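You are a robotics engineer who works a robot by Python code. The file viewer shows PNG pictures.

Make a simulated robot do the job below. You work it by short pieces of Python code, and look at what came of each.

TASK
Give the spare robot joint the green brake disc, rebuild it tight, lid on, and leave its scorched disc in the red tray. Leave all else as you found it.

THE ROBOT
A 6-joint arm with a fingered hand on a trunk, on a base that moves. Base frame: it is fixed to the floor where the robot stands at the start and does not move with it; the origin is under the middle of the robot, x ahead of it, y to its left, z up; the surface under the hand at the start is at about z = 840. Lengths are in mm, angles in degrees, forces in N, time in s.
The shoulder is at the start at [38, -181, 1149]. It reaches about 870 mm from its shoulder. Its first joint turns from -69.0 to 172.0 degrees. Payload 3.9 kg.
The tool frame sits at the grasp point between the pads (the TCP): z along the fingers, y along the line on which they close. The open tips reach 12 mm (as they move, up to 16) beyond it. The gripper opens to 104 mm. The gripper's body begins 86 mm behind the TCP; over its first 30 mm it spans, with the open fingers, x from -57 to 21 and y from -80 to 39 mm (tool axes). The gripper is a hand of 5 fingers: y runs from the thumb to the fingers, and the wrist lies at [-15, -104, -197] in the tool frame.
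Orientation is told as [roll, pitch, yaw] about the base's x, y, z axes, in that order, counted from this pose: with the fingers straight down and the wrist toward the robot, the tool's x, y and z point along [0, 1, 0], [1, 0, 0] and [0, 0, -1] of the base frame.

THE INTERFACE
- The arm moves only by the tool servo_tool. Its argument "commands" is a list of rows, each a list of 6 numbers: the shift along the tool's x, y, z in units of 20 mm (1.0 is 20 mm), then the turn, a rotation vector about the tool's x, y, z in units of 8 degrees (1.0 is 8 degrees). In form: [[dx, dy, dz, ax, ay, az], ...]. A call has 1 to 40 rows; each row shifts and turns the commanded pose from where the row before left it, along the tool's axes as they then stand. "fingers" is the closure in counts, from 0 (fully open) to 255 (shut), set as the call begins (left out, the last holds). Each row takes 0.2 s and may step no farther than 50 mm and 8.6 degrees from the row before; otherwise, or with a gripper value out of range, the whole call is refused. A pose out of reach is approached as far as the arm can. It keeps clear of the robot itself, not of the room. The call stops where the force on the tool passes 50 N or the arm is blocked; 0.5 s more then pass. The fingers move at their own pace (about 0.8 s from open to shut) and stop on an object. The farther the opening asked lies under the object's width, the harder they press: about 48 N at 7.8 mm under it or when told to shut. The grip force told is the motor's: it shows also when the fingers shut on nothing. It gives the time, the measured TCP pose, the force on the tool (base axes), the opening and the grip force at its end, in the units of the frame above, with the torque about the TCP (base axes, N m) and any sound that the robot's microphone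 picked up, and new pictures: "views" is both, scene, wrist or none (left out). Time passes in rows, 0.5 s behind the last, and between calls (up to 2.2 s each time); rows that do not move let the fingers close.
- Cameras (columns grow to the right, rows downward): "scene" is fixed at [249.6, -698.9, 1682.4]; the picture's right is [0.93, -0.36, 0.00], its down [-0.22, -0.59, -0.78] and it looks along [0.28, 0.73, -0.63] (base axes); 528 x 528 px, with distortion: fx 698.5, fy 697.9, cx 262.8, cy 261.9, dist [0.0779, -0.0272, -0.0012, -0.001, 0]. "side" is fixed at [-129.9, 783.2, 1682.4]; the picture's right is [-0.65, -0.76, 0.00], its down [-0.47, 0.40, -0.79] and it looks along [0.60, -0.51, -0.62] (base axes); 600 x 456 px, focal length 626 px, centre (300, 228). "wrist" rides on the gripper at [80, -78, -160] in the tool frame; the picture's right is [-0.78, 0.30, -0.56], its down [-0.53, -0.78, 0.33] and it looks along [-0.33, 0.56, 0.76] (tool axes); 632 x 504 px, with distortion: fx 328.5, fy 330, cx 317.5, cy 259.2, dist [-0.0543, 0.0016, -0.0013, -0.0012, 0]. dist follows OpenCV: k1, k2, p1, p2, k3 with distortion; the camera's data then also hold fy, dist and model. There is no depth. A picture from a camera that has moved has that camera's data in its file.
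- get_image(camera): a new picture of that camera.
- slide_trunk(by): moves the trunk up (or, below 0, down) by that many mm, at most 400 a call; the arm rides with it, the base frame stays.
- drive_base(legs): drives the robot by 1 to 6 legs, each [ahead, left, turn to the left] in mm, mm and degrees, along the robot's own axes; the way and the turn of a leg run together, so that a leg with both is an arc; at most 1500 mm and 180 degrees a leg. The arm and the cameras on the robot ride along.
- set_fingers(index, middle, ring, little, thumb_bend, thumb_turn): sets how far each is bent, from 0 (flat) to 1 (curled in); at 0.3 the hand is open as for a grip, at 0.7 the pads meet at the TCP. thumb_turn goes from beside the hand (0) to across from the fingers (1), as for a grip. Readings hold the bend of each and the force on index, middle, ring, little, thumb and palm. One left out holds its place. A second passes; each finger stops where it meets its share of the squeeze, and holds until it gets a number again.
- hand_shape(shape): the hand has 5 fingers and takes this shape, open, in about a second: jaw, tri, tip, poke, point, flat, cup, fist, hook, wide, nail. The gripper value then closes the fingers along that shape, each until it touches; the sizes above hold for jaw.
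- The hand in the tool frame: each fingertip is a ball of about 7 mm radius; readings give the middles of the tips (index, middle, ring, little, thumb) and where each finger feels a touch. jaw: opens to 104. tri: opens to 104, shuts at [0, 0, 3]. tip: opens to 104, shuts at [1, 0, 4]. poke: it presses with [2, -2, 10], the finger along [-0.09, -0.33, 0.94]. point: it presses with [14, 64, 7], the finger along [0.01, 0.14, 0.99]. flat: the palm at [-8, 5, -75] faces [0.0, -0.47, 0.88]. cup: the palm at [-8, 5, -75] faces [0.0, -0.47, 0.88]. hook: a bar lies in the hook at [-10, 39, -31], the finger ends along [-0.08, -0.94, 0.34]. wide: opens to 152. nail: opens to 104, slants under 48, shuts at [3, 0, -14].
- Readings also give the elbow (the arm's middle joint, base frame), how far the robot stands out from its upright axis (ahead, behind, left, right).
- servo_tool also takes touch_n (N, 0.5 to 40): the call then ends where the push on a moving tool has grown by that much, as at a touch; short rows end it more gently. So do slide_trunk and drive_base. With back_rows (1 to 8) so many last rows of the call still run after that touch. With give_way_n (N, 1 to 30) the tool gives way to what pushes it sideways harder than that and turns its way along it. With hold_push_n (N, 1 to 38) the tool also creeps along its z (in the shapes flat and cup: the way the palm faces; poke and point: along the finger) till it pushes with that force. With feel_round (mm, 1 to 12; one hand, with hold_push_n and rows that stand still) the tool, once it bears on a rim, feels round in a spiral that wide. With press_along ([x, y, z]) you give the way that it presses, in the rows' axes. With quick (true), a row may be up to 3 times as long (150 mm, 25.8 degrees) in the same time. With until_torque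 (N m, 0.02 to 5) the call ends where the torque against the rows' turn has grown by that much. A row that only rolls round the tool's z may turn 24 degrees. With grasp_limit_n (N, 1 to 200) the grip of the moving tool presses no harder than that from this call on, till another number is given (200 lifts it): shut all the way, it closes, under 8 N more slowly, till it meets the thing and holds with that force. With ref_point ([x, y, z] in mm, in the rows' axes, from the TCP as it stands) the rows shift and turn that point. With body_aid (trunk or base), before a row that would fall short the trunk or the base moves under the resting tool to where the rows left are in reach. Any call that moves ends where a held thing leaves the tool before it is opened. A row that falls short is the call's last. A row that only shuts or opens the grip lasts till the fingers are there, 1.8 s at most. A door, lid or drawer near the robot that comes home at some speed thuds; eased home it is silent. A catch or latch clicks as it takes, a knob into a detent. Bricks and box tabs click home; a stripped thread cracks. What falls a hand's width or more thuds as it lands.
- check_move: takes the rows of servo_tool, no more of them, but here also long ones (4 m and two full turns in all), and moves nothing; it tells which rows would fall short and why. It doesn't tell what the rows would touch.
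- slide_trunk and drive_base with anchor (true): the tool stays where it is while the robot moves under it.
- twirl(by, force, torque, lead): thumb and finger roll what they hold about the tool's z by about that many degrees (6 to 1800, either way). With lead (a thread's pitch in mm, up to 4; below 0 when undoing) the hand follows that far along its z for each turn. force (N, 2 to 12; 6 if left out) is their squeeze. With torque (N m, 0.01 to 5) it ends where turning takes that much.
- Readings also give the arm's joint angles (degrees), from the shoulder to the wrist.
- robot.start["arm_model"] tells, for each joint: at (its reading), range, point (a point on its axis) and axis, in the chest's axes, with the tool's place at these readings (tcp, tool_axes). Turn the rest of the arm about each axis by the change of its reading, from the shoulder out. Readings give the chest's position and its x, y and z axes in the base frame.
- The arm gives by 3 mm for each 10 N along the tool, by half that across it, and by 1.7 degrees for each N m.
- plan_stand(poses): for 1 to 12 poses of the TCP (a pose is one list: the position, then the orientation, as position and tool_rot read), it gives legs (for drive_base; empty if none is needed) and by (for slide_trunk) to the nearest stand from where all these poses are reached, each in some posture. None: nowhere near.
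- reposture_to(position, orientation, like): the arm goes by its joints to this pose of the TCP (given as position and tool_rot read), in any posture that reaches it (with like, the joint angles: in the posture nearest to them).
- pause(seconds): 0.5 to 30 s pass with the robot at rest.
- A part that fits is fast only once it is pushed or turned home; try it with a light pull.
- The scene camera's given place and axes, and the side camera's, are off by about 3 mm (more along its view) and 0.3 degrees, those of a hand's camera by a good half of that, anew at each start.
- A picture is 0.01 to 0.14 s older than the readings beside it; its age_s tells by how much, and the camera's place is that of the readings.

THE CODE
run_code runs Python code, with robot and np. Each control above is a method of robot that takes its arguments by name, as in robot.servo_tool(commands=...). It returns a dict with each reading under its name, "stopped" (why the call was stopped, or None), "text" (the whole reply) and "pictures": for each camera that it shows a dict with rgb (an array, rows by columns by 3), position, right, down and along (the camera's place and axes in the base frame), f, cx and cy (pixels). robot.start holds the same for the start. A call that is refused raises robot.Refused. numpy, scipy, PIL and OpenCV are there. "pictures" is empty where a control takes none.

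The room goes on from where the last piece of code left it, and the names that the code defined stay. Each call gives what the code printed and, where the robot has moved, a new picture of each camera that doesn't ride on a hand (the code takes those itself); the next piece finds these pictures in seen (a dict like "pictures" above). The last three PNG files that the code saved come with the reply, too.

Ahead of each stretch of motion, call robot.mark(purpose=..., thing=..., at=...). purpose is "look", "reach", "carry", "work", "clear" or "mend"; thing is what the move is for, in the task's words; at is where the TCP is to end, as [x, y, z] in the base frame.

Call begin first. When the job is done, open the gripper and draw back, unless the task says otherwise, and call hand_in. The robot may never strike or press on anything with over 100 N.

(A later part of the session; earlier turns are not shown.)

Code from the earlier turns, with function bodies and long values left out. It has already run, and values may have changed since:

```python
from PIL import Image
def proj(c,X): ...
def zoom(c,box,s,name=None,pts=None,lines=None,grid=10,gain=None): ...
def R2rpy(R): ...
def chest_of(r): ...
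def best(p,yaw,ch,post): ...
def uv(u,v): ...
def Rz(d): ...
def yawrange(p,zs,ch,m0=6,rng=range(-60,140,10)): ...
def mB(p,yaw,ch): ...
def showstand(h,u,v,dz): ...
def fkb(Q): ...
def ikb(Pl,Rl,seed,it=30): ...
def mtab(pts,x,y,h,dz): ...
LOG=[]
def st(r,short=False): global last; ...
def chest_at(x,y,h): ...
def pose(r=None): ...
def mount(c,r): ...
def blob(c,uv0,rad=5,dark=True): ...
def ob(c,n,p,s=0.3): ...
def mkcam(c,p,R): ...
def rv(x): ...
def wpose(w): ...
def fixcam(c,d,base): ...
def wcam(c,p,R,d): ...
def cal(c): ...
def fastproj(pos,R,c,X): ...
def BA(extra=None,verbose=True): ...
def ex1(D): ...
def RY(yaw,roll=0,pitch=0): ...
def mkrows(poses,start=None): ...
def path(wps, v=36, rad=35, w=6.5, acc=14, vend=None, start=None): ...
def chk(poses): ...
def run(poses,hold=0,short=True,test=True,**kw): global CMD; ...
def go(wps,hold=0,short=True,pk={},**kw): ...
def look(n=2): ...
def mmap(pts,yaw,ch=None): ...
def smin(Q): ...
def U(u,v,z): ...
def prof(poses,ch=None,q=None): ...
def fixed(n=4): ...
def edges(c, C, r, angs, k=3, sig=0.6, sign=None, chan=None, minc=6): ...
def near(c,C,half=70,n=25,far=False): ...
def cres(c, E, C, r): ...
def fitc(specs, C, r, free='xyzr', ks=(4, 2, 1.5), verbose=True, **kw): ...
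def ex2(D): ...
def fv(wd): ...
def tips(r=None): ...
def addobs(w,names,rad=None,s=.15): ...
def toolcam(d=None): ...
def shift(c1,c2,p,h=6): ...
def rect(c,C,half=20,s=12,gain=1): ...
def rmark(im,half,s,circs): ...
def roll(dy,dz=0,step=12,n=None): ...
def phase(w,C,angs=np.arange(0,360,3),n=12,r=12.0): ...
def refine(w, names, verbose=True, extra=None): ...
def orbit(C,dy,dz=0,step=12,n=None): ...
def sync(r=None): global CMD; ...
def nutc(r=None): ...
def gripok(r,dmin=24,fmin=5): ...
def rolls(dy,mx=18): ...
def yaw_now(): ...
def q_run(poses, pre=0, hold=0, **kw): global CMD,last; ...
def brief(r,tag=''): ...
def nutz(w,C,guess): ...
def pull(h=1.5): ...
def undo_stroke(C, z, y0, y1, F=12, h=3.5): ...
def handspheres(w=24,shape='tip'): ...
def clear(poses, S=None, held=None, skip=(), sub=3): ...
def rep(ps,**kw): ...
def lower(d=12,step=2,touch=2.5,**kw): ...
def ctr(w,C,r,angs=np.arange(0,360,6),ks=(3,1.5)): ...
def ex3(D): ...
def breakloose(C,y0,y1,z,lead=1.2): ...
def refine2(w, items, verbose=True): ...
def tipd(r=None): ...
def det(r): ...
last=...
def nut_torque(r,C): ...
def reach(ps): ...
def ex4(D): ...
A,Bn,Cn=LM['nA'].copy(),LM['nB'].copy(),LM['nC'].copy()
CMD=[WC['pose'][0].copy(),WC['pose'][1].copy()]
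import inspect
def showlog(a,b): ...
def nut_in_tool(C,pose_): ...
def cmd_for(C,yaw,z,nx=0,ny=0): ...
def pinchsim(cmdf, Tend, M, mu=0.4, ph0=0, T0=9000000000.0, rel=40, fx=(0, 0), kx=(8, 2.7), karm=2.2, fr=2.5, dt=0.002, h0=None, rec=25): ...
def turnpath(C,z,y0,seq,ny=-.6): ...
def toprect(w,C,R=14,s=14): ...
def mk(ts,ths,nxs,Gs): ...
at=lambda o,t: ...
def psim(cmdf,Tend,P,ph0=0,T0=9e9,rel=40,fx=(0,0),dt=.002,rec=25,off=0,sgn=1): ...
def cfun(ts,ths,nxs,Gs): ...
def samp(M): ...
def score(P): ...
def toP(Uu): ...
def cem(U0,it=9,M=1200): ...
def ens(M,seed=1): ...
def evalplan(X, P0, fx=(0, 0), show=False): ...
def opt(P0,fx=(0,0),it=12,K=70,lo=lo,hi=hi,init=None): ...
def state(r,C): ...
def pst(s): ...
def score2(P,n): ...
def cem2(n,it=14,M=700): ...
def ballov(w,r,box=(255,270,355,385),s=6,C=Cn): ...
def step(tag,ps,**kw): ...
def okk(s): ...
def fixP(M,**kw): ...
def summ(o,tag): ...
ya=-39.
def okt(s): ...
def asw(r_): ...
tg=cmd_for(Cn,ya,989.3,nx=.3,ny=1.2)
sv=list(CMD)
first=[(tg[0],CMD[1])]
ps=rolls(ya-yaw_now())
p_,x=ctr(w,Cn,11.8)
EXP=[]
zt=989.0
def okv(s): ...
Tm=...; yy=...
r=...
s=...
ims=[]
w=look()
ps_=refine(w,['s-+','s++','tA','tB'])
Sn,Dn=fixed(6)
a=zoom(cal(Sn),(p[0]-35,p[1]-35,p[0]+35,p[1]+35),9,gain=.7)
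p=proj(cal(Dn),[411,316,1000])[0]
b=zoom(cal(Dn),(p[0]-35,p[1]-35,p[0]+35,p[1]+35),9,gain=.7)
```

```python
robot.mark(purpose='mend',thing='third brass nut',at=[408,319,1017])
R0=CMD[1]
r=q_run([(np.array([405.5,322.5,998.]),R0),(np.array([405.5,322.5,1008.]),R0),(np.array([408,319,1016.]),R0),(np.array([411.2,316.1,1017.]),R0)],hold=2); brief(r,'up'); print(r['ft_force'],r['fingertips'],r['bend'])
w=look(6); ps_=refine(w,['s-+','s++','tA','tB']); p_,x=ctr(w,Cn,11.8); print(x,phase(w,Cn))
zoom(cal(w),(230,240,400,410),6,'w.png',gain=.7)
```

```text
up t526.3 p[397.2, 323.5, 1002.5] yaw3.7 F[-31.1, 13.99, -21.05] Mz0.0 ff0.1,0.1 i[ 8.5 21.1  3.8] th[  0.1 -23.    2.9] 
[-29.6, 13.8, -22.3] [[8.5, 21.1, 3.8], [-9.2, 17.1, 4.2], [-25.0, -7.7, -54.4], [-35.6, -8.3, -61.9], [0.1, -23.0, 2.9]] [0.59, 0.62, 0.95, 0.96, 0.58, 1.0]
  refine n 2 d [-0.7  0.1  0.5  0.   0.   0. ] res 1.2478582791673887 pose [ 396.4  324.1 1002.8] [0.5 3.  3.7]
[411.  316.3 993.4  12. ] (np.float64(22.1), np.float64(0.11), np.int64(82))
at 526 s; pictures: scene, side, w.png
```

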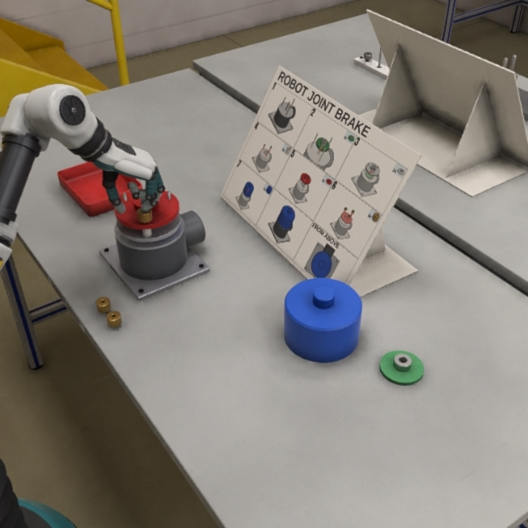

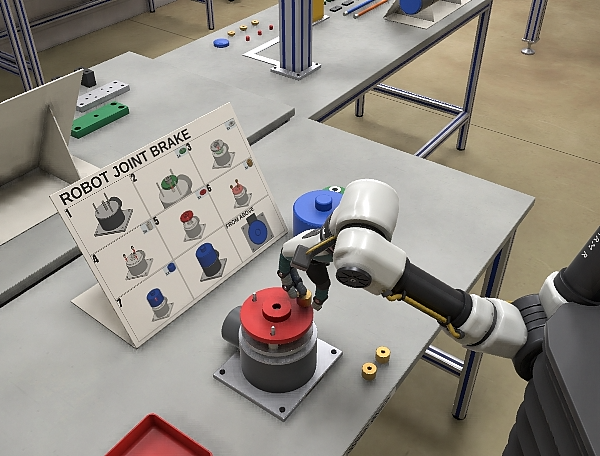

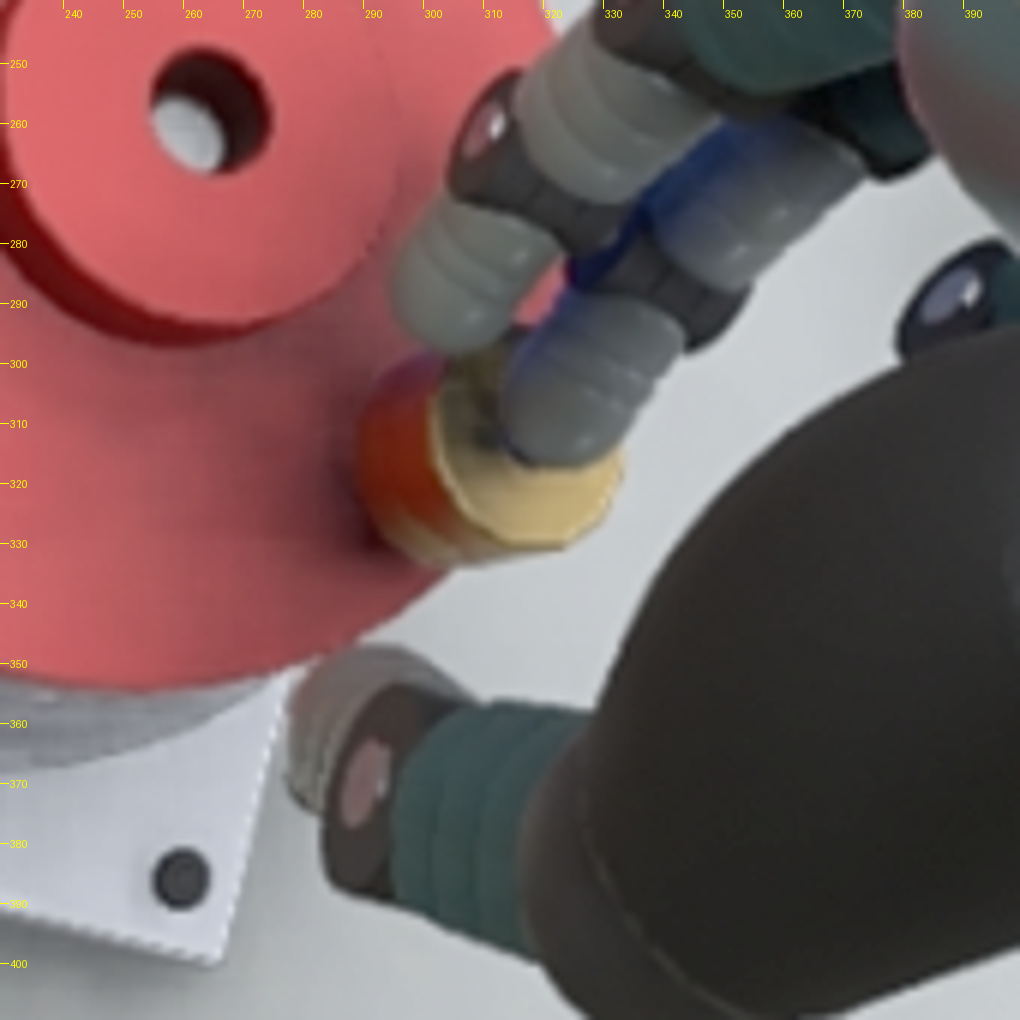

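```python
print(last['finger forces'],last.get('touch'),last['moment'])
R0=CMD[1]
r=q_run([(np.array([400,321.5,1010.]),R0),(np.array([392,323.8,1007.]),R0),(np.array([390,324,1008.]),R0)]); brief(r,'over'); print(r['ft_force'],r['fingertips'][1],r['finger forces'],r.get('touch'))
if np.linalg.norm(r['ft_force'])<14:
    r=q_run([(np.array([390.5,324,1013.]),R0),(np.array([391,324,1018.]),R0)]); brief(r,'up'); print(r['ft_force'],r['fingertips'][1],r['finger forces'],r.get('touch'))
w=look(6); ps_=refine(w,['s-+','s++','tA','tB']); p_,x=ctr(w,Cn,11.8); print(x,phase(w,Cn))
zoom(cal(w),(230,220,400,390),6,'w.png',gain=.7)
```

```text
[0.1, 75.0, 0.0, 0.0, 0.1, 0.1] [None, [-8.8, 16.8, 10.7], None, None, None] [0.32, 0.72, 0.0]
over t527.4 p[385.5, 325.2, 1004.2] yaw3.5 F[-12.3, 2.5, -5.5] Mz0.04 ff0.0,0.0 i[ 8.5 21.1  3.8] th[  0.1 -23.    2.9] 
[-12.3, 2.5, -5.5] [-8.9, 28.4, 3.6] [0.0, 85.6, 0.0, 0.1, 0.0, 0.0] [None, [-9.6, 29.4, 10.5], None, None, None]
up t528.4 p[386.4, 323.6, 1005.8] yaw3.3 F[-8.5, 0.2, -18.9] Mz0.01 ff0.1,0.1 i[ 8.5 21.1  3.8] th[  0.1 -23.    2.9] 
[-8.5, 0.2, -18.9] [-9.1, 26.1, 5.9] [0.1, 81.8, 0.1, 0.0, 0.1, 0.0] [None, [-9.7, 27.0, 13.1], None, None, None]
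  refine n 2 d [-0.1  0.1  0.3  0.  -0.   0. ] res 0.8434786541016592 pose [ 386.2  324.  1005.6] [-0.2  2.3  3.4]
[411.6 315.8 993.4  12.4] (np.float64(15.5), np.float64(0.09), np.int64(68))
at 528 s; pictures: scene, side, w.png
```

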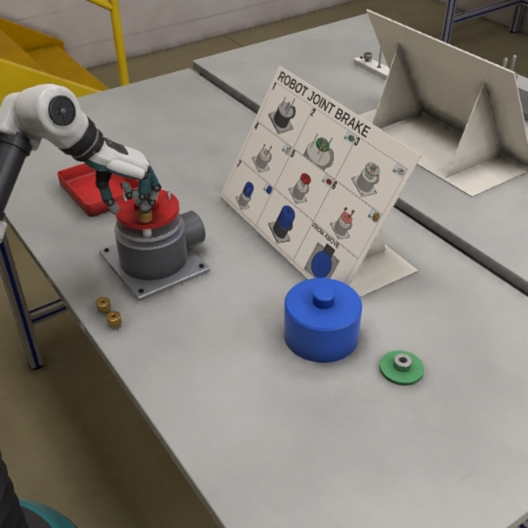

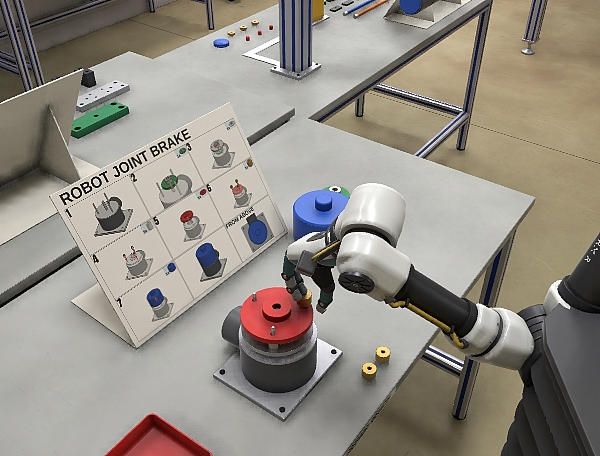

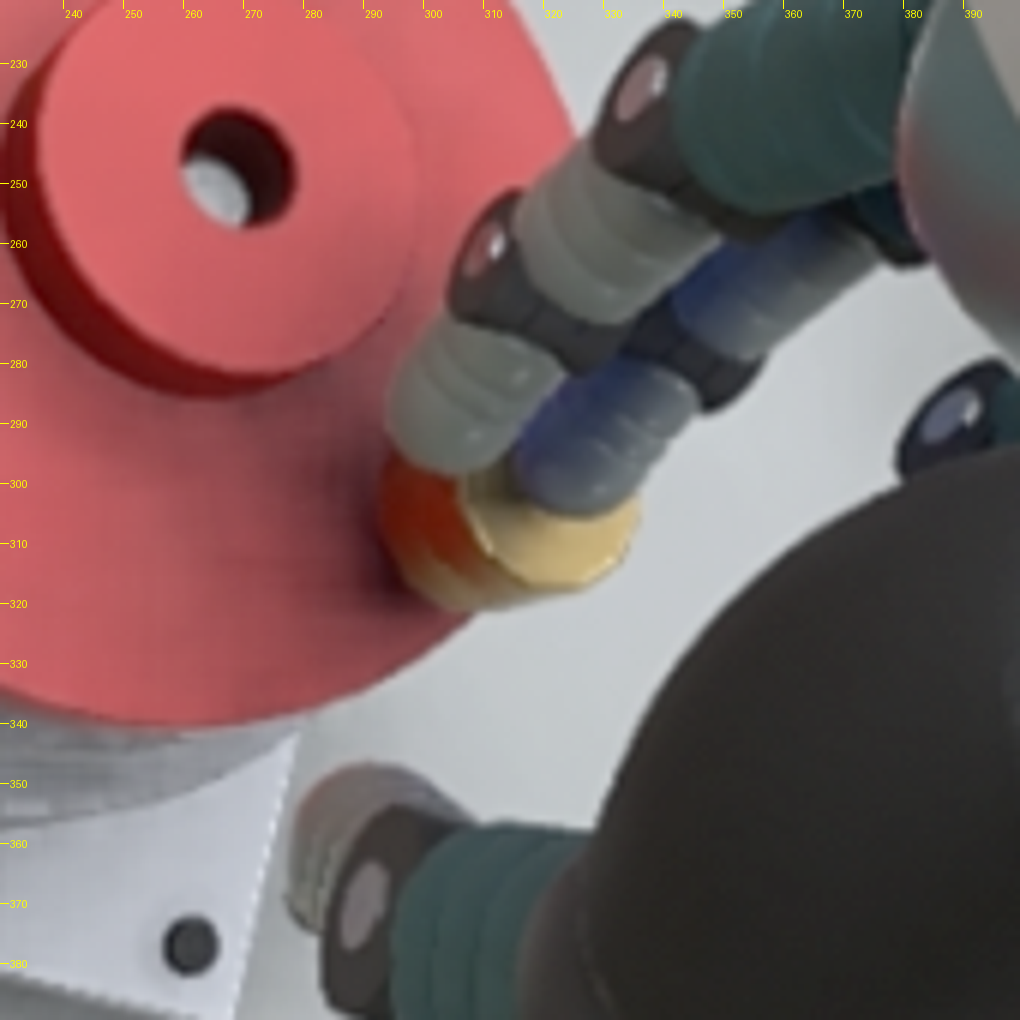

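```python
robot.mark(purpose='mend',thing='third brass nut',at=[394,314,1018])
r=q_run(orbit(Cn,25,step=8.4),hold=1); brief(r,'twist'); print(r['ft_force'],r['moment'],r['fingertips'][1],r['finger forces'],r.get('touch'),r['tool_rot'])
w=look(6); ps_=refine(w,['s-+','s++','tA','tB']); p_,x=ctr(w,Cn,11.8); print(x,phase(w,Cn))
zoom(cal(w),(230,220,400,390),6,'w.png',gain=.7)
```

```text
twist t530.4 p[390.8, 313.3, 1018.5] yaw28.2 F[0.3, 0.5, 0.1] Mz-0.02 ff0.0,0.1 i[ 8.5 21.1  3.8] th[  0.1 -23.    2.9] 
[0.3, 0.5, 0.1] [0.0, 0.02, -0.02] [-7.8, 22.5, 3.7] [0.0, 0.0, 0.0, 0.1, 0.1, 0.0] None [-0.3, 0.3, 28.2]
  refine n 1 d [-0.   1.1  0.2  0.   0.  -0. ] res 0.48007081275727614 pose [ 390.3  314.5 1018.3] [-0.2  0.2 28.1]
[411.1 316.  993.4  11.8] (np.float64(18.5), np.float64(0.09), np.int64(80))
at 530 s; pictures: scene, side, w.png
```

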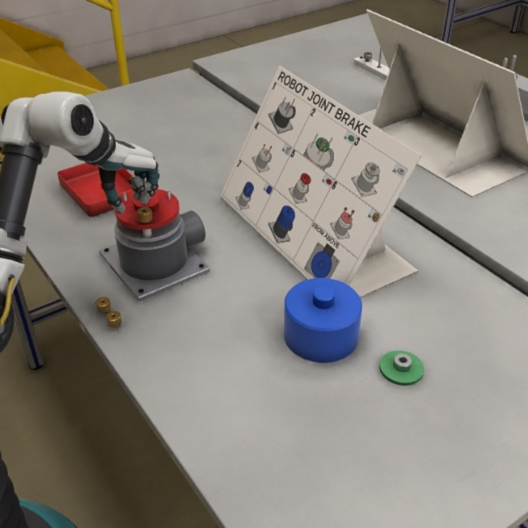

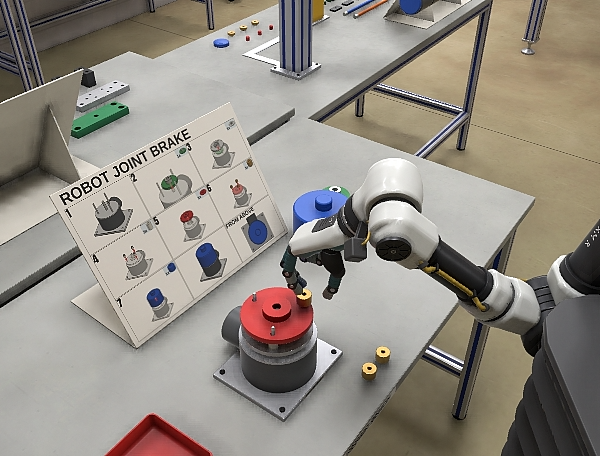

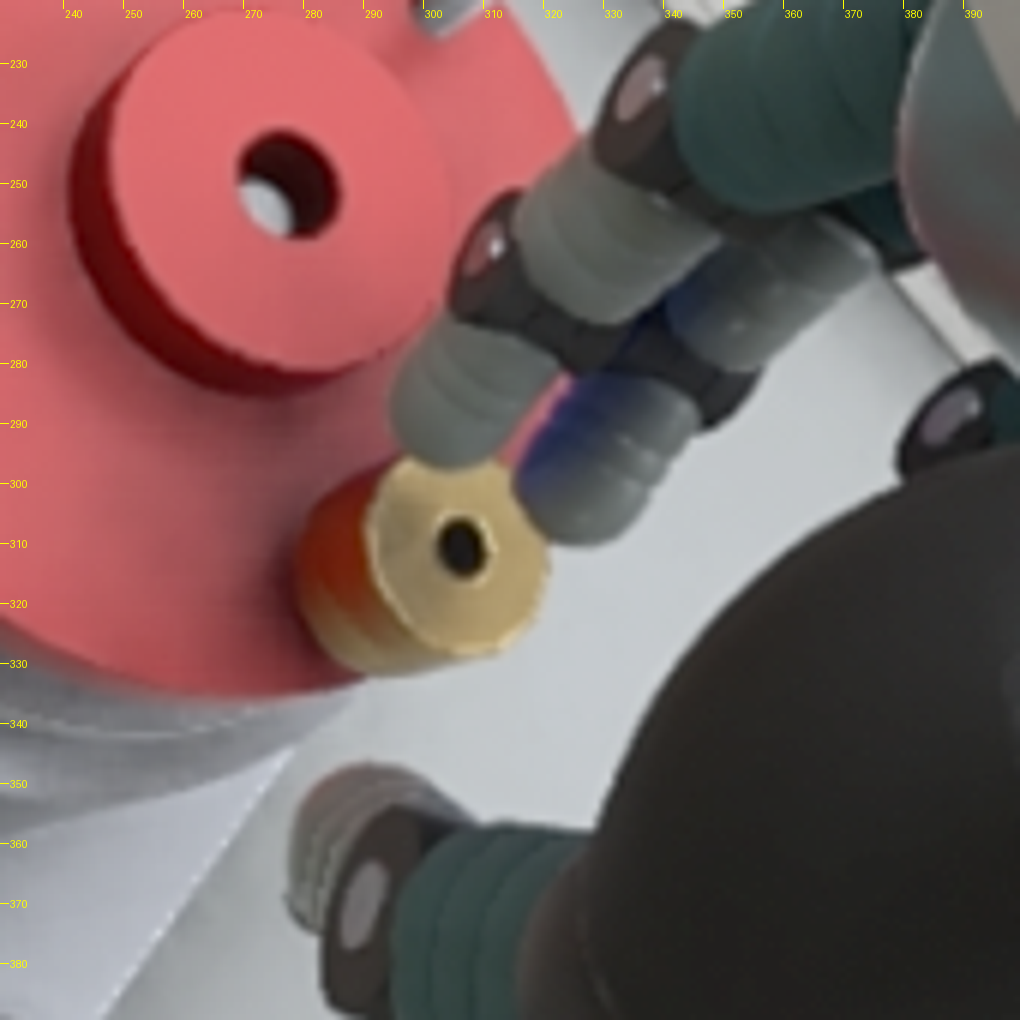

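```python
robot.mark(purpose='reach',thing='third brass nut',at=[411,316,989])
r=st(robot.hand_shape(shape='tip'),True)
ya=-22.; zt=988.6; tg=cmd_for(Cn,ya,zt,nx=.4,ny=.3)
ps=path([(tg[0]+[0,0,24],tg[1]),tg],v=14,w=8.3,acc=7,rad=10); print(len(ps),reach(ps))
r=q_run(ps,hold=2,fingers=fv(31),grasp_limit_n=12); brief(r,'down')
w=look(6); ps_=refine(w,['s-+','s++','tA','tB']); p_,x=ctr(w,Cn,11.8); print(x,nut_in_tool(x[:2],ps_),CMD[0],ps_[0]-CMD[0],phase(w,Cn))
```

```text
t531.3 pos[390.9, 313.0, 1018.1] rot[-0.3, 0.3, 28.2] F[-0.7, 0.3, 0.1] M[0.01, -0.03, -0.01] w93.0 g0.1
   stops so far: 1, the hardest at 61 N
9 (True, 'every row is in reach')
down t533.9 p[413.6, 316.5, 989.7] yaw-21.8 F[-0.05, -0.34, 0.29] Mz0.02 ff0.0,0.0 i[ 1.1 21.4  4.2] th[  0.1 -24.    2.8] 
  refine n 2 d [-0.7  0.4  0.5  0.   0.   0. ] res 0.7250547075256009 pose [412.6 316.2 989.7] [  0.1   0.3 -21.8]
[411.4 316.6 993.4  12.1] [-0.1 -1.2] [410.7 315.8 988.6] [1.9 0.4 1.1] (np.float64(16.1), np.float64(0.14), np.int64(115))
at 534 s; pictures: scene, side
```

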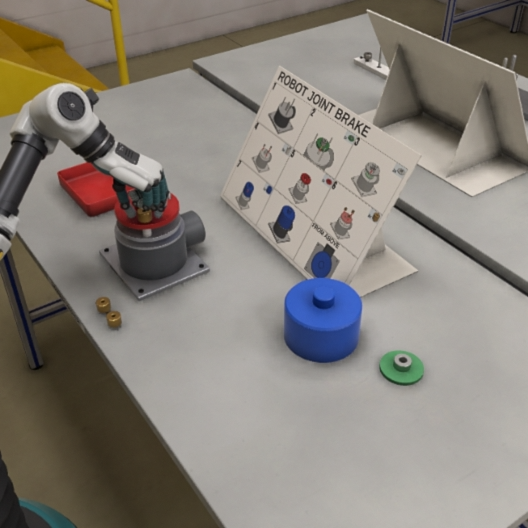

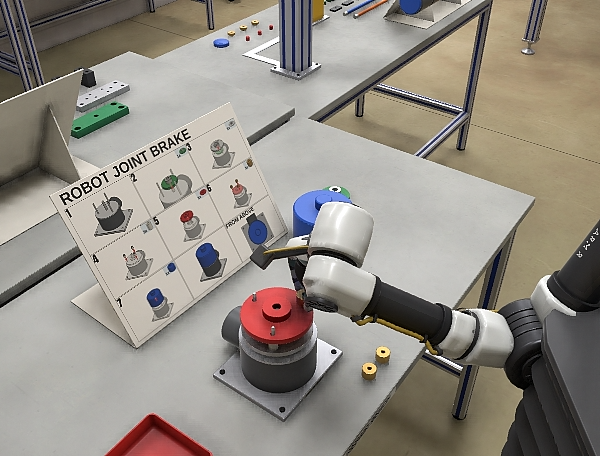

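```python
robot.mark(purpose='work',thing='third brass nut',at=[411,316,989])
EXP=[]; yy=ya; G=12; Tm=0; why='end'
s=step('grip',[],pre=4,fingers=fv(11),grasp_limit_n=G,views='wrist')
for k in range(10):
    e=s['nx']-(s['xT']+s['xI'])/2
    if last['stopped'] or abs(e)>4.8 or s['xT']<-5 or s['xT']>11 or abs(s['z']-zt)>4.5 or np.hypot(s['Fx'],s['Fy'])>25: why='slip'; break
    if (Tm>.25 and -s['T']<.1) or yy>26: why='loose?'; break
    G=min(40,G+4.5); d=float(np.clip((5-s['xT'])*2.4,1,8.4)); yy+=d
    nxc=(s['xT']+s['xI'])/2+.15*d-float(np.clip(.8*e,-3,3))-float(np.clip((G-26)*.35,0,4))
    s=step('turn',[cmd_for(Cn,yy,zt,nxc,.3)],grasp_limit_n=G,views='wrist'); s['nxc']=nxc; Tm=max(Tm,-s['T'])
if why=='loose?':
    ps=[cmd_for(Cn,y_,zt,.5,.3) for y_ in np.arange(yy+8,31,8)]
    s=step('on',ps,hold=1,grasp_limit_n=12,views='wrist')
r=q_run([cmd_for(Cn,yaw_now(),zt,s['nx']*(1.1 if abs(s['nx'])>7 else .5),.3)],hold=2,fingers=fv(32))
print(why)
for r_,s,tag in EXP: print(tag,end=' '); pst(s)
brief(r,'open'); print(r['ft_force'],r['finger forces'])
for r_,_,_ in EXP: print(phase(asw(r_),Cn)[:2],end=' ')
w=look(4); ps_=refine(w,['s-+','s++','tA','tB']); print('nut in tool',nut_in_tool(Cn,ps_),phase(w,Cn))
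```

```text
slip
grip t=536.3 yaw=-21.8 T=0.03 nx=-1.1 ny=-1.9 xT=0.6 yT=-17.8 xI=0.4 yI=15.4 Fx=-0.3 Fy=0.7 Fz=-0.1 g=12.7 fI=10.4 fT=10.2 z=989.7 turn=1.00
turn t=536.9 yaw=-13.5 T=0.02 nx=3.1 ny=-1.1 xT=2.9 yT=-18.4 xI=0.7 yI=15.6 Fx=4.1 Fy=-0.3 Fz=-0.4 g=16.7 fI=14.6 fT=14.0 z=989.5 turn=1.00 nxc=3.1
turn t=538.3 yaw=-8.6 T=-0.10 nx=3.3 ny=-0.3 xT=2.7 yT=-17.0 xI=2.8 yI=14.6 Fx=-2.6 Fy=0.7 Fz=-1.0 g=20.7 fI=18.0 fT=17.8 z=989.4 turn=1.00 nxc=1.5
turn t=539.1 yaw=-3.0 T=-0.08 nx=3.0 ny=-0.3 xT=4.2 yT=-17.4 xI=-0.3 yI=14.3 Fx=2.4 Fy=-1.0 Fz=-0.8 g=25.5 fI=22.5 fT=24.0 z=989.3 turn=1.00 nxc=3.1
turn t=539.5 yaw=-1.5 T=-0.18 nx=0.4 ny=-0.5 xT=4.2 yT=-17.4 xI=-0.3 yI=14.3 Fx=-1.0 Fy=-1.2 Fz=0.1 g=30.1 fI=26.6 fT=27.6 z=989.1 turn=1.00 nxc=-0.0
turn t=540.2 yaw=0.3 T=-0.22 nx=-0.0 ny=-0.5 xT=4.2 yT=-17.4 xI=-0.3 yI=14.3 Fx=-2.6 Fy=-0.6 Fz=0.2 g=28.3 fI=26.6 fT=27.4 z=989.2 turn=1.00 nxc=0.5
turn t=540.7 yaw=2.1 T=-0.23 nx=0.5 ny=-1.8 xT=2.9 yT=-16.9 xI=0.5 yI=14.6 Fx=-2.5 Fy=-0.5 Fz=0.1 g=26.7 fI=26.4 fT=25.9 z=990.7 turn=1.00 nxc=-0.2
turn t=541.3 yaw=7.2 T=-0.34 nx=-0.4 ny=-1.3 xT=3.3 yT=-16.8 xI=0.5 yI=14.6 Fx=-1.8 Fy=1.0 Fz=0.1 g=26.9 fI=28.2 fT=27.0 z=989.7 turn=1.00 nxc=-0.6
turn t=541.9 yaw=12.0 T=-0.14 nx=-7.4 ny=-0.8 xT=-1.5 yT=-15.6 xI=2.3 yI=11.6 Fx=11.8 Fy=0.1 Fz=-0.6 g=29.4 fI=24.7 fT=26.4 z=989.6 turn=1.00 nxc=0.3
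open t543.7 p[410.8, 323.4, 988.9] yaw12.0 F[-0.12, 0.37, -0.02] Mz-0.01 ff0.0,0.0 i[ 1.4 22.1  2.6] th[  0.2 -23.9   2.1] 
[0.4, 0.2, -1.1] [0.0, 0.0, 0.0, 0.1, 0.0, 0.0]
(np.float64(14.6), np.float64(0.13)) (np.float64(18.4), np.float64(0.18)) (np.float64(16.3), np.float64(0.13)) (np.float64(14.8), np.float64(0.14)) (np.float64(13.7), np.float64(0.1)) (np.float64(12.6), np.float64(0.13)) (np.float64(16.2), np.float64(0.1)) (np.float64(14.5), np.float64(0.17)) (np.float64(14.5), np.float64(0.08))   refine n 2 d [ 0.   0.9  0.6  0.  -0.  -0. ] res 0.9462180910736606 pose [410.6 324.1 989.1] [ 0.1 -0.  11.9]
nut in tool [-7.9 -1.1] (np.float64(14.1), np.float64(0.09), np.int64(107))
at 544 s; pictures: scene, side
```

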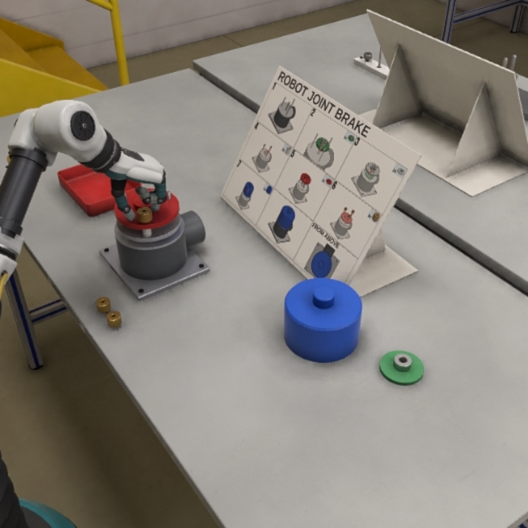

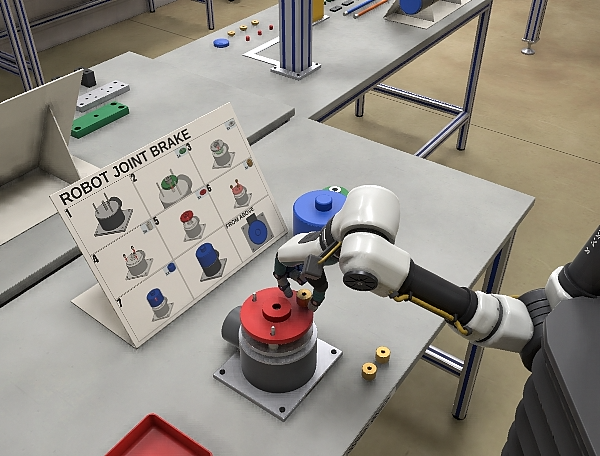

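```python
robot.mark(purpose='work',thing='third brass nut',at=[411,316,989])
ya=-38.; zt=988.4; tg=cmd_for(Cn,ya,zt,nx=1.0,ny=1.)
sv=list(CMD); first=[(tg[0],CMD[1])]; CMD[0]=tg[0]; ps=rolls(ya-yaw_now()); CMD[0]=sv[0]
r=q_run(first+ps,hold=1); brief(r,'back')
w=look(4); ps_=refine(w,['s-+','s++','tA','tB']); p_,x=ctr(w,Cn,11.8); print(x,nut_in_tool(x[:2],ps_),CMD[0],ps_[0]-CMD[0],phase(w,Cn))
```

```text
back t545.4 p[411.8, 316.6, 989.4] yaw-37.9 F[0.2, 0.4, -0.7] Mz-0.02 ff0.1,0.0 i[-0.4 23.2  3.7] th[  0.2 -23.9   2.1] 
  refine n 2 d [-0.7  0.1 -0.   0.   0.   0. ] res 0.20425222115221686 pose [410.9 316.6 989.3] [ -0.   -0.  -37.8]
[411.3 316.5 993.4  12.1] [0.2 0.4] [409.8 315.9 988.4] [1.1 0.7 0.9] (np.float64(15.9), np.float64(0.17), np.int64(114))
at 545 s; pictures: scene, side
```

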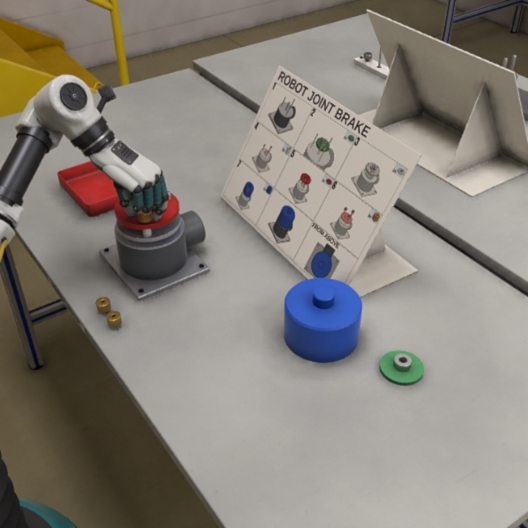

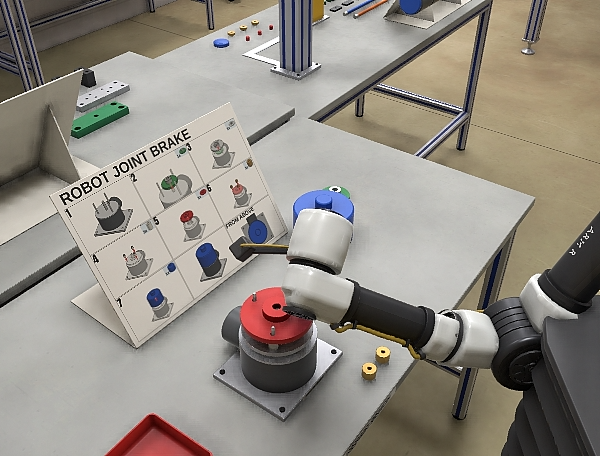

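```python
EXP=[]; yy=ya; Tm=0; why='end'
s=step('grip',[],pre=4,fingers=255,grasp_limit_n=13,views='wrist')
for k,G in enumerate((21,29,36,42,46,46,46,46,46,46)):
    e=s['nx']-(s['xT']+s['xI'])/2
    if last['stopped'] or abs(e)>4.8 or s['xT']<-5 or s['xT']>11.5 or abs(s['z']-zt)>5 or np.hypot(s['Fx'],s['Fy'])>25: why='slip'; break
    if (Tm>.3 and -s['T']<.13) or yy>22: why='loose?'; break
    d=float(np.clip((6.5-s['xT'])*2.6,3,8.4)); yy+=d
    nxc=(s['xT']+s['xI'])/2+.14*d+.3-float(np.clip(.7*(e-.5),-3,3))-float(np.clip((G-30)*.15,0,2.4))
    s=step('turn',[cmd_for(Cn,yy,zt,nxc,.3)],grasp_limit_n=G,views='wrist'); s['nxc']=nxc; Tm=max(Tm,-s['T'])
if why=='loose?':
    ps=[cmd_for(Cn,y_,zt,.5,.3) for y_ in np.arange(yy+8,31,8)]
    s=step('on',ps,hold=1,grasp_limit_n=12,views='wrist')
if not last['stopped']: r=q_run([cmd_for(Cn,yaw_now(),zt,s['nx']*(1.1 if abs(s['nx'])>7 else .5),.3)],hold=2,fingers=fv(32))
else: r=q_run([],hold=2,fingers=fv(34))
print(why)
for r_,s,tag in EXP: print(tag,end=' '); pst(s)
brief(r,'open'); print(r['ft_force'],r['finger forces'])
for r_,_,_ in EXP: print(phase(asw(r_),Cn)[:2],end=' ')
w=look(4); ps_=refine(w,['s-+','s++','tA','tB']); print('nut in tool',nut_in_tool(Cn,ps_),phase(w,Cn))
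```

```text
slip
grip t=547.5 yaw=-37.8 T=-0.09 nx=-0.8 ny=-0.3 xT=0.8 yT=-17.4 xI=0.2 yI=17.2 Fx=-1.0 Fy=-0.2 Fz=0.7 g=8.7 fI=6.9 fT=6.7 z=989.3 turn=1.00
turn t=548.3 yaw=-29.8 T=-0.10 nx=2.2 ny=-1.2 xT=2.3 yT=-16.9 xI=0.1 yI=16.2 Fx=-0.2 Fy=-1.4 Fz=-0.3 g=21.4 fI=17.7 fT=19.4 z=989.4 turn=1.00 nxc=3.2
turn t=548.8 yaw=-21.3 T=-0.17 nx=5.1 ny=-0.1 xT=-0.4 yT=-16.5 xI=-0.5 yI=15.2 Fx=-3.2 Fy=-2.0 Fz=1.0 g=29.0 fI=23.6 fT=25.0 z=988.6 turn=1.00 nxc=2.4
open t551.0 p[411.8, 313.0, 988.8] yaw-21.3 F[-0.01, -0.16, -0.07] Mz0.01 ff0.1,0.0 i[ 0.7 22.6  2.9] th[ -0.2 -25.    2.4] 
[0.4, 0.4, 0.9] [0.1, 0.0, 0.0, 0.1, 0.0, 0.0]
(np.float64(13.7), np.float64(0.21)) (np.float64(11.9), np.float64(0.12)) (np.float64(17.1), np.float64(0.13))   refine n 2 d [-0.   0.3  0.2  0.  -0.   0. ] res 0.7839210635633265 pose [411.3 313.7 988.6] [ -0.4  -0.1 -21.3]
nut in tool [ 2.2 -1. ] (np.float64(16.3), np.float64(0.09), np.int64(110))
at 551 s; pictures: scene, side
```

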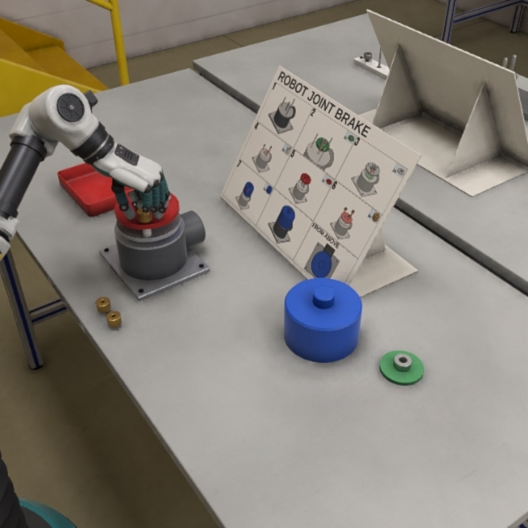

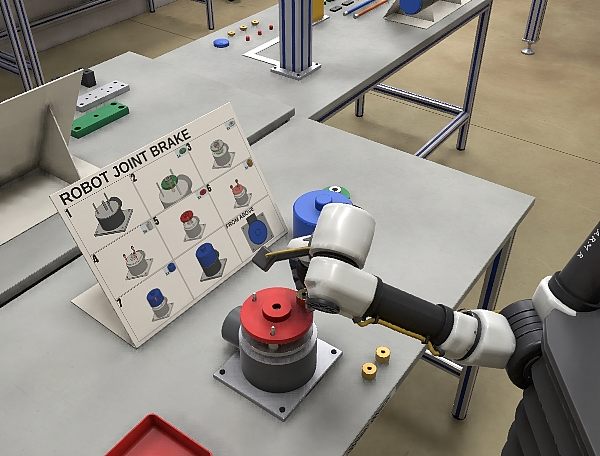

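```python
rows_=[]
for i,r in enumerate(LOG):
    if i<149 or not r.get('touch'): continue
    p,R=pose(r)
    for f in (0,1,4):
        if r['touch'][f] is None: continue
        t=p+R@np.array(r['fingertips'][f])-Cn; c=p+R@np.array(r['touch'][f])-Cn
        rows_.append([i,f,np.degrees(np.arctan2(t[1],t[0])),np.hypot(*t[:2]),t[2],np.degrees(np.arctan2(c[1],c[0])),np.hypot(*c[:2]),c[2],np.degrees(np.arctan2(*(t-c)[1::-1])),r['finger forces'][f],r['tool_rot'][2],nut_torque(r,Cn)*100])
A_=np.array(rows_); A_=A_[A_[:,3]>10]
for f in (4,0):
    B_=A_[A_[:,1]==f].copy()
    if f==4: B_[:,[2,5,8]]%=360
    print('i f tipang tipr tipz  touchang touchr touchz normal ff yaw T'); print(B_[np.argsort(B_[:,2])])
```

```text
i f tipang tipr tipz  touchang touchr touchz normal ff yaw T
[[181.    4.   65.4  18.9   1.7  60.3  13.4  -2.   77.3  18.2  32.6  -1.7]
 [164.    4.  127.2  15.9  -7.9 123.   11.8  -6.9 139.1  31.2  -6.4  -4.2]
 [187.    4.  134.5  15.9  -7.2 147.3  10.9  -7.1 110.2  20.8 -22.7 -21.7]
 [186.    4.  136.7  16.8  -8.3 138.7  12.   -8.2 131.6  30.2 -38.7  19.8]
 [216.    4.  136.9  17.2  -6.9 146.2  11.5  -7.7 119.    6.7 -37.8  -9. ]
 [149.    4.  143.1  18.4 -10.5 147.9  12.4 -10.2 133.1   2.7 -38.4  -3.9]
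 [172.    4.  143.1  17.2  -4.3 147.2  11.6  -5.3 134.7  11.2 -30.1  -1.8]
 [171.    4.  143.3  17.2  -4.3 146.6  11.5  -4.9 136.8  10.9 -30.1   2.2]
 [170.    4.  147.3  18.1  -7.9 147.6  10.6  -7.8 146.7   5.9 -30.2  -1. ]
 [155.    4.  148.8  19.5  -9.  150.   14.1  -8.9 145.6   3.7 -35.5  -1.3]
 [217.    4.  149.7  15.8  -6.9 149.5  10.3  -6.3 150.2  19.4 -29.8 -10.3]
 [205.    4.  151.9  16.   -7.  148.3  12.   -7.  162.4  10.2 -21.8   2.9]
 [173.    4.  154.2  15.8  -6.7 148.9  10.5  -6.8 164.5  11.5 -21.8   3.2]
 [174.    4.  164.7  17.8  -6.5 161.6  11.1  -6.4 169.8  11.1 -13.6  -4.1]
 [209.    4.  165.9  17.3  -7.1 166.   11.3  -8.1 165.9  27.6  -1.5 -18.1]
 [210.    4.  166.2  17.4  -7.  166.   12.3  -7.3 166.8  27.4   0.3 -22.1]
 [206.    4.  167.1  17.3  -6.7 161.2  12.   -6.6 180.   14.  -13.5   2.4]
 [160.    4.  167.3  14.5  -8.2 168.9  11.2  -7.6 161.7  28.8   3.4 -17.5]
 [175.    4.  170.3  15.6  -6.3 167.7  10.8  -6.1 175.9  11.9  -5.3  -7.4]
 [213.    4.  170.4  15.9  -6.  170.4  11.9  -5.  170.3  26.4  12.  -14.1]
 [208.    4.  173.1  17.2  -6.9 178.7  11.3  -7.1 162.5  24.   -3.   -8.2]
 [211.    4.  173.2  15.3  -5.6 168.5  10.5  -5.8 183.3  25.9   2.1 -23.5]
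 [207.    4.  173.6  16.7  -6.9 174.6  11.5  -7.3 171.4  17.8  -8.6  -9.9]
 [212.    4.  173.9  15.9  -7.6 178.5  11.   -6.6 163.8  27.    7.2 -34.3]
 [161.    4.  175.4  15.6  -7.3 167.5  12.4  -7.1 202.7  39.6  19.6 -35.2]
 [218.    4.  177.2  17.3  -7.4 181.6  11.5  -6.6 168.5  25.  -21.3 -17. ]
 [176.    4.  178.3  15.9  -6.5 185.   11.   -6.1 163.9  12.4   3.  -19.1]
 [177.    4.  179.3  16.1  -5.2 184.9  12.3  -6.3 161.8  13.3  11.6 -23. ]
 [167.    4.  179.5  16.3  -6.5 184.6  12.2  -6.2 164.6  32.8 -30.4 -11.6]
 [188.    4.  179.8  14.8  -6.5 185.   11.   -5.9 165.3  22.4  -6.  -20.9]
 [151.    4.  179.9  16.5 -10.3 183.1  12.3 -10.5 171.   19.6  -2.4  -6.6]
 [150.    4.  181.2  18.4 -10.5 186.9  12.6 -11.2 169.4   2.5  -2.1  -1.6]
 [156.    4.  192.3  16.2  -8.6 195.   12.7  -8.9 182.3  33.9 -35.8 -12.6]
 [178.    4.  255.1  16.9  -4.  249.   10.9  -2.6 266.    9.8  11.9   3.6]
 [157.    4.  264.7  17.4   0.8 246.3  11.7  -0.6 295.5  38.2 -30.   43. ]
 [189.    4.  279.2  18.1   0.5 288.7  13.    0.2 256.9  11.1  10.8 -10.6]
 [152.    4.  334.   17.6  -2.6 337.2  14.8  -3.1 317.8  10.1  32.4  -7.6]]
i f tipang tipr tipz  touchang touchr touchz normal ff yaw T
[[156.    0.  -55.1  16.2  -9.6 -60.7  11.8  -9.5 -40.8  29.1 -35.8 -12.6]
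 [167.    0.  -53.   15.7  -6.8 -46.   11.6  -7.4 -71.7  25.5 -30.4 -11.6]
 [149.    0.  -44.4  15.9 -11.  -34.8  11.7 -10.9 -68.1   3.8 -38.4  -3.9]
 [155.    0.  -43.6  16.6  -9.7 -33.7  11.6  -9.8 -64.9   2.5 -35.5  -1.3]
 [218.    0.  -41.4  16.3  -7.7 -35.3  12.3  -8.2 -59.5  23.6 -21.3 -17. ]
 [217.    0.  -36.6  17.5  -8.4 -30.6  13.   -7.8 -53.7  17.7 -29.8 -10.3]
 [216.    0.  -34.5  17.5  -8.4 -25.6  12.3  -7.5 -54.    6.9 -37.8  -9. ]
 [171.    0.  -27.2  17.3  -6.2 -26.8  13.1  -5.8 -28.7   9.  -30.1   2.2]
 [172.    0.  -26.9  17.2  -6.2 -27.2  12.9  -5.1 -26.1   9.4 -30.1  -1.8]
 [170.    0.  -23.3  18.5  -8.  -27.9  12.7  -9.  -13.3   4.5 -30.2  -1. ]
 [173.    0.  -23.   18.1  -7.7 -27.9  12.2  -7.4 -13.3  10.1 -21.8   3.2]
 [206.    0.  -21.6  16.8  -8.5 -29.2  12.1  -7.5  -3.3  14.6 -13.5   2.4]
 [186.    0.  -17.7  15.2 -10.1 -21.9  12.9  -9.2   4.7  26.9 -38.7  19.8]
 [174.    0.  -17.4  16.   -6.9 -23.5  11.5  -6.3  -2.8   9.9 -13.6  -4.1]
 [205.    0.  -16.7  17.4  -7.6 -21.1  12.6  -7.7  -5.2  10.4 -21.8   2.9]
 [208.    0.  -15.9  15.   -8.  -14.5  11.7  -7.7 -20.9  22.5  -3.   -8.2]
 [207.    0.  -10.7  14.9  -7.7 -15.4  11.5  -8.8   4.3  18.   -8.6  -9.9]
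 [150.    0.  -10.4  15.6 -11.9  -5.7  10.5 -11.2 -20.2   4.   -2.1  -1.6]
 [151.    0.  -10.3  15.1 -11.6  -4.9  10.6 -11.6 -22.4  21.   -2.4  -6.6]
 [160.    0.   -9.3  16.   -9.5  -9.7  12.4  -9.8  -7.9  30.4   3.4 -17.5]
 [178.    0.   -9.2  16.1  -7.   -6.   11.4  -7.3 -16.8   8.8  11.9   3.6]
 [175.    0.   -8.4  16.2  -6.2  -5.7  12.   -5.4 -16.1   9.3  -5.3  -7.4]
 [209.    0.   -4.4  14.9  -8.2   4.1  11.9  -7.8 -33.9  26.6  -1.5 -18.1]
 [210.    0.   -0.8  14.8  -8.1   5.7  11.9  -8.8 -24.7  26.6   0.3 -22.1]
 [164.    0.   -0.5  15.7  -8.8   5.6  13.   -8.5 -27.2  28.9  -6.4  -4.2]
 [192.    0.   -0.3  17.6  -6.3   1.9  12.7  -6.4  -6.2   4.3 -38.9  -3.4]
 [176.    0.    0.2  16.   -6.4  -1.4  11.5  -5.2   4.2  10.9   3.  -19.1]
 [152.    0.    1.   16.4 -11.8   1.8  13.2 -11.1  -2.4  21.5  32.4  -7.6]
 [211.    0.    2.   16.4  -6.8   5.9  13.   -6.9 -12.7  26.4   2.1 -23.5]
 [193.    0.    3.5  17.5  -6.9   4.6  13.3  -6.2   0.    7.2 -31.3 -11.1]
 [177.    0.    4.5  16.   -7.   13.7  11.9  -5.7 -19.4  12.6  11.6 -23. ]
 [187.    0.    7.8  18.1  -8.4   9.5  14.6  -9.    0.9  11.1 -22.7 -21.7]
 [161.    0.    8.8  16.2  -9.8  18.3  13.4  -8.5 -27.7  35.4  19.6 -35.2]
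 [212.    0.   10.3  15.9  -7.8  13.1  12.3  -8.6   1.1  28.2   7.2 -34.3]
 [188.    0.   22.3  16.2  -9.5  21.2  12.  -10.3  25.4  15.6  -6.  -20.9]
 [194.    0.   29.   16.2  -6.9  27.3  12.4  -6.4  34.4   7.6 -23.  -11.8]
 [182.    0.   30.8  17.2  -8.9  21.   11.7  -9.7  49.9   2.3  32.6  -0.3]
 [195.    0.   33.7  15.1  -6.8  31.9  12.5  -6.4  42.7   9.  -14.6 -27.8]
 [189.    0.   34.2  15.8  -6.7  30.7  12.5  -8.   47.5  11.4  10.8 -10.6]
 [213.    0.   50.   15.7  -6.2  49.8  11.2  -6.7  50.6  24.7  12.  -14.1]
 [196.    0.   58.4  17.3  -6.   66.6  13.4  -7.3  33.1   2.4  -5.9 -17.2]]
at 551 s; pictures: none, as the robot has not moved
```

```python
src=inspect.getsource(psim).replace('def psim(','def psim4(')
src=src.replace("Tm=np.zeros(M)","Iw=np.zeros((M,nf)); Fm=np.c_[tuple([P['FI']]*(nf-1)+[P['FT']])]; ki=np.c_[tuple([P['kiI']]*(nf-1)+[P['kiT']])]")
src=src.replace("sx=kx*(X-fx); sx[:,-1]+=","Iw=np.clip(Iw+dt*ki*(X-fx),-Fm*.8,Fm*.8); sx=np.clip(kx*(X-fx)+Iw,-Fm,Fm); sx[:,-1]+=")
exec(src)
def ens2(M,seed=1):
    g=np.random.default_rng(seed); u=lambda a,b:g.uniform(a,b,M)
    return dict(v0=u(1,5),muI=u(.55,1.1),muT=u(.05,.35),kT=u(1.2,2.4),k2=u(1,5),xp=u(8,10),xm=u(8,12),cT=u(.25,.5),kI=u(6,15),sm=u(0,4),ka=u(1.9,2.5),fr=u(1.5,3),FI=u(24,40),FT=u(20,28),kiI=u(2,8),kiT=u(1,3),off=g.normal(0,.7,M),dph=g.normal(0,3,M))
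P0=ens2(40)
def summ2(o,tag):
    T=o[:,:,2]; Ts=np.minimum(T[:-2],np.minimum(T[1:-1],T[2:])).max(0); print(tag,'peak',np.percentile(Ts,[10,50,90]).round(),'end T',np.percentile(T[-1],[10,50,90]).round(),'nx',np.percentile(o[-1,:,3],[10,50,90]).round(1),'xT',np.percentile(o[-1,:,6],[10,50,90]).round(1))
ph=lambda yaw:(15-yaw)%30+P0['dph']
summ2(psim4(cfun([0,3],[0,0],[.1,.1],[32,32]),1.15,P0,ph0=ph(-30.3),off=P0['off']),'D6 (120,5.4,-2.7)')
summ2(psim4(cfun([0,.3,.7,1.1,1.6,2.0,3],[0,0,16.8,33.4,33.4,49.6,49.6],[-.1,-.1,2.8,3.3,3.3,3.2,3.2],[32,32,32,32,32,42,42]),2.3,P0,ph0=ph(-30),off=P0['off']),'D4 (352,2.7,9.1)')
summ2(psim4(cfun([0,.5,.7,1.2,1.4,3],[0,0,8.4,8.4,16.8,16.8],[.2,.2,2.4,2.4,1.6,1.6],[13,13,21,21,29,29]),1.7,P0,ph0=ph(-37.8),off=P0['off']),'run9 (170,5.1,-.4)')
summ2(psim4(cfun([0,.6,1.4,2],[0,0,73,73],[-.7,-.7,2.2,2.2],[27]*4),1.8,P0,ph0=ph(-40.5),off=P0['off']),'73 (squirt)')
summ2(psim4(cfun([0,.9,1.3,1.8,2.2,2.8,3.2,4],[0,0,16.8,16.8,33.6,33.6,50.4,50.4],[1.3,1.3,1.3,1.3,.7,.7,-1.8,-1.8],[29,29,23,23,23,23,20,20]),3.5,P0,ph0=ph(-39),off=P0['off'],fx=(9.2,-9.2,0)),'tri (110,5.1,-13)')
def evalplan(X,P0,fx=(0,0),show=False,T0=9e9):
    K=len(X); m=len(P0['v0']); P={k:np.tile(v,K) for k,v in P0.items()}; Xr=np.repeat(X,m,0)
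    th=np.c_[np.zeros(K*m),np.cumsum(Xr[:,4:11],1)]; nx=np.c_[Xr[:,3],Xr[:,11:18]]
    def cf(t):
        u=np.clip((t-.4)/.2,0,6.999); i=int(u); f=u-i
        return th[:,i]*(1-f)+th[:,i+1]*f,nx[:,i]*(1-f)+nx[:,i+1]*f,Xr[:,1]
    o=psim4(cf,2.1,P,ph0=Xr[:,0]+P['dph'],off=P['off'],fx=fx,T0=T0,rel=30)
    T=o[:,:,2]; Ts=np.minimum(T[:-2],np.minimum(T[1:-1],T[2:])).max(0).reshape(K,m)
    nxc=np.array([cf(t)[1] for t in o[:,0,0]])+P['off']; Fa=(np.abs(o[:,:,3]-nxc)*P['ka']).max(0).reshape(K,m); sq=((np.abs(o[:,:,3]).max(0)>10)|(o[:,:,8].max(0)>-5)).reshape(K,m)
    if show: print('T pct',np.percentile(Ts,[10,25,50,75,90],axis=1).T,'Fmax',Fa.max(1),'squirt',sq.mean(1),'turned',(o[-1,:,9].reshape(K,m)>10).mean(1)); return o
    return np.percentile(Ts,20,axis=1)*.6+Ts.mean(1)*.4-120*sq.mean(1)-8*np.maximum(Fa.max(1)-40,0)
lo=np.r_[-15,20,15,-3,[0]*7,[-18]*7]; hi=np.r_[15,45,46,7,[8.5]*7,[8]*7]
RES={}
for nm,fx in (('tip',(0,0)),('tri',(9.2,-9.2,0))):
    Xb,Eb=opt(ens2(20,3),fx=fx,it=22,K=60,lo=lo,hi=hi); RES[nm]=Xb; print(nm,Eb); print(Xb[:3]); o=evalplan(Xb[:3],ens2(80,7),fx=fx,show=True)
```

```text
D6 (120,5.4,-2.7) peak [-0.  2. 47.] end T [-56. -11.  40.] nx [-1.2 -0.2  0.8] xT [-0.5  0.   1.7]
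D4 (352,2.7,9.1) peak [ 84. 182. 335.] end T [-123.  -71.  184.] nx [ 5.1  9.4 12. ] xT [-8.5 -5.4  9. ]
run9 (170,5.1,-.4) peak [ 65.  84. 151.] end T [ 39.  67. 118.] nx [0.3 2.3 3.5] xT [-0.6  0.5  3. ]
73 (squirt) peak [163. 216. 309.] end T [-54.  -5.  76.] nx [ 6.8 10.2 11.4] xT [-5.1 -4.3 -2.5]
tri (110,5.1,-13) peak [235. 294. 359.] end T [118. 152. 225.] nx [1.7 2.8 6.4] xT [-4.5 -2.   0.5]
tip [349.4 349.  346.6 346.5]
[[ -8.2  31.6  38.7  -1.8   7.1   7.    4.6   1.6   6.7   8.2   7.7   1.4   2.5   4.9  -3.   -0.3  -4.8  -4.9]
 [ -9.1  31.6  27.3  -1.7   6.6   6.9   4.1   3.6   6.9   6.3   7.3   0.9   4.2   5.3  -3.1  -3.2  -4.8  -4.7]
 [-10.1  31.1  32.6  -0.9   7.7   7.5   4.2   1.6   4.5   7.1   7.2  -1.4   5.2   0.9  -6.1  -3.4  -6.7  -6.5]]
T pct [[247.7 301.6 344.2 385.9 417.2]
 [265.6 299.  344.1 378.6 417. ]
 [218.6 292.8 343.5 374.7 410.6]] Fmax [24.3 26.5 28.2] squirt [0. 0. 0.] turned [0. 0. 0.]
tri [545.1 544.  543.4 541.1]
[[  4.8  45.   37.6   1.4   6.6   5.8   6.1   3.2   8.5   8.5   5.4  -3.8  -6.5  -4.2  -7.4  -3.9  -6.7 -15. ]
 [  5.7  43.6  37.5   1.5   6.8   6.7   6.1   2.1   8.5   8.5   6.8  -3.2  -5.4  -6.3  -8.2  -4.2  -6.  -11.7]
 [  6.9  44.7  36.2   1.4   6.8   4.7   8.2   7.3   7.8   7.6   1.7  -6.5  -2.3  -4.2  -6.8  -5.1 -10.7  -9.3]]
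T pct [[421.4 488.  557.9 615.5 665.6]
 [404.4 486.1 559.4 621.8 654.1]
 [408.6 482.5 554.9 611.9 659.2]] Fmax [44.4 40.  36.5] squirt [0.1 0.1 0.1] turned [0. 0. 0.]
at 551 s; pictures: none, as the robot has not moved
```

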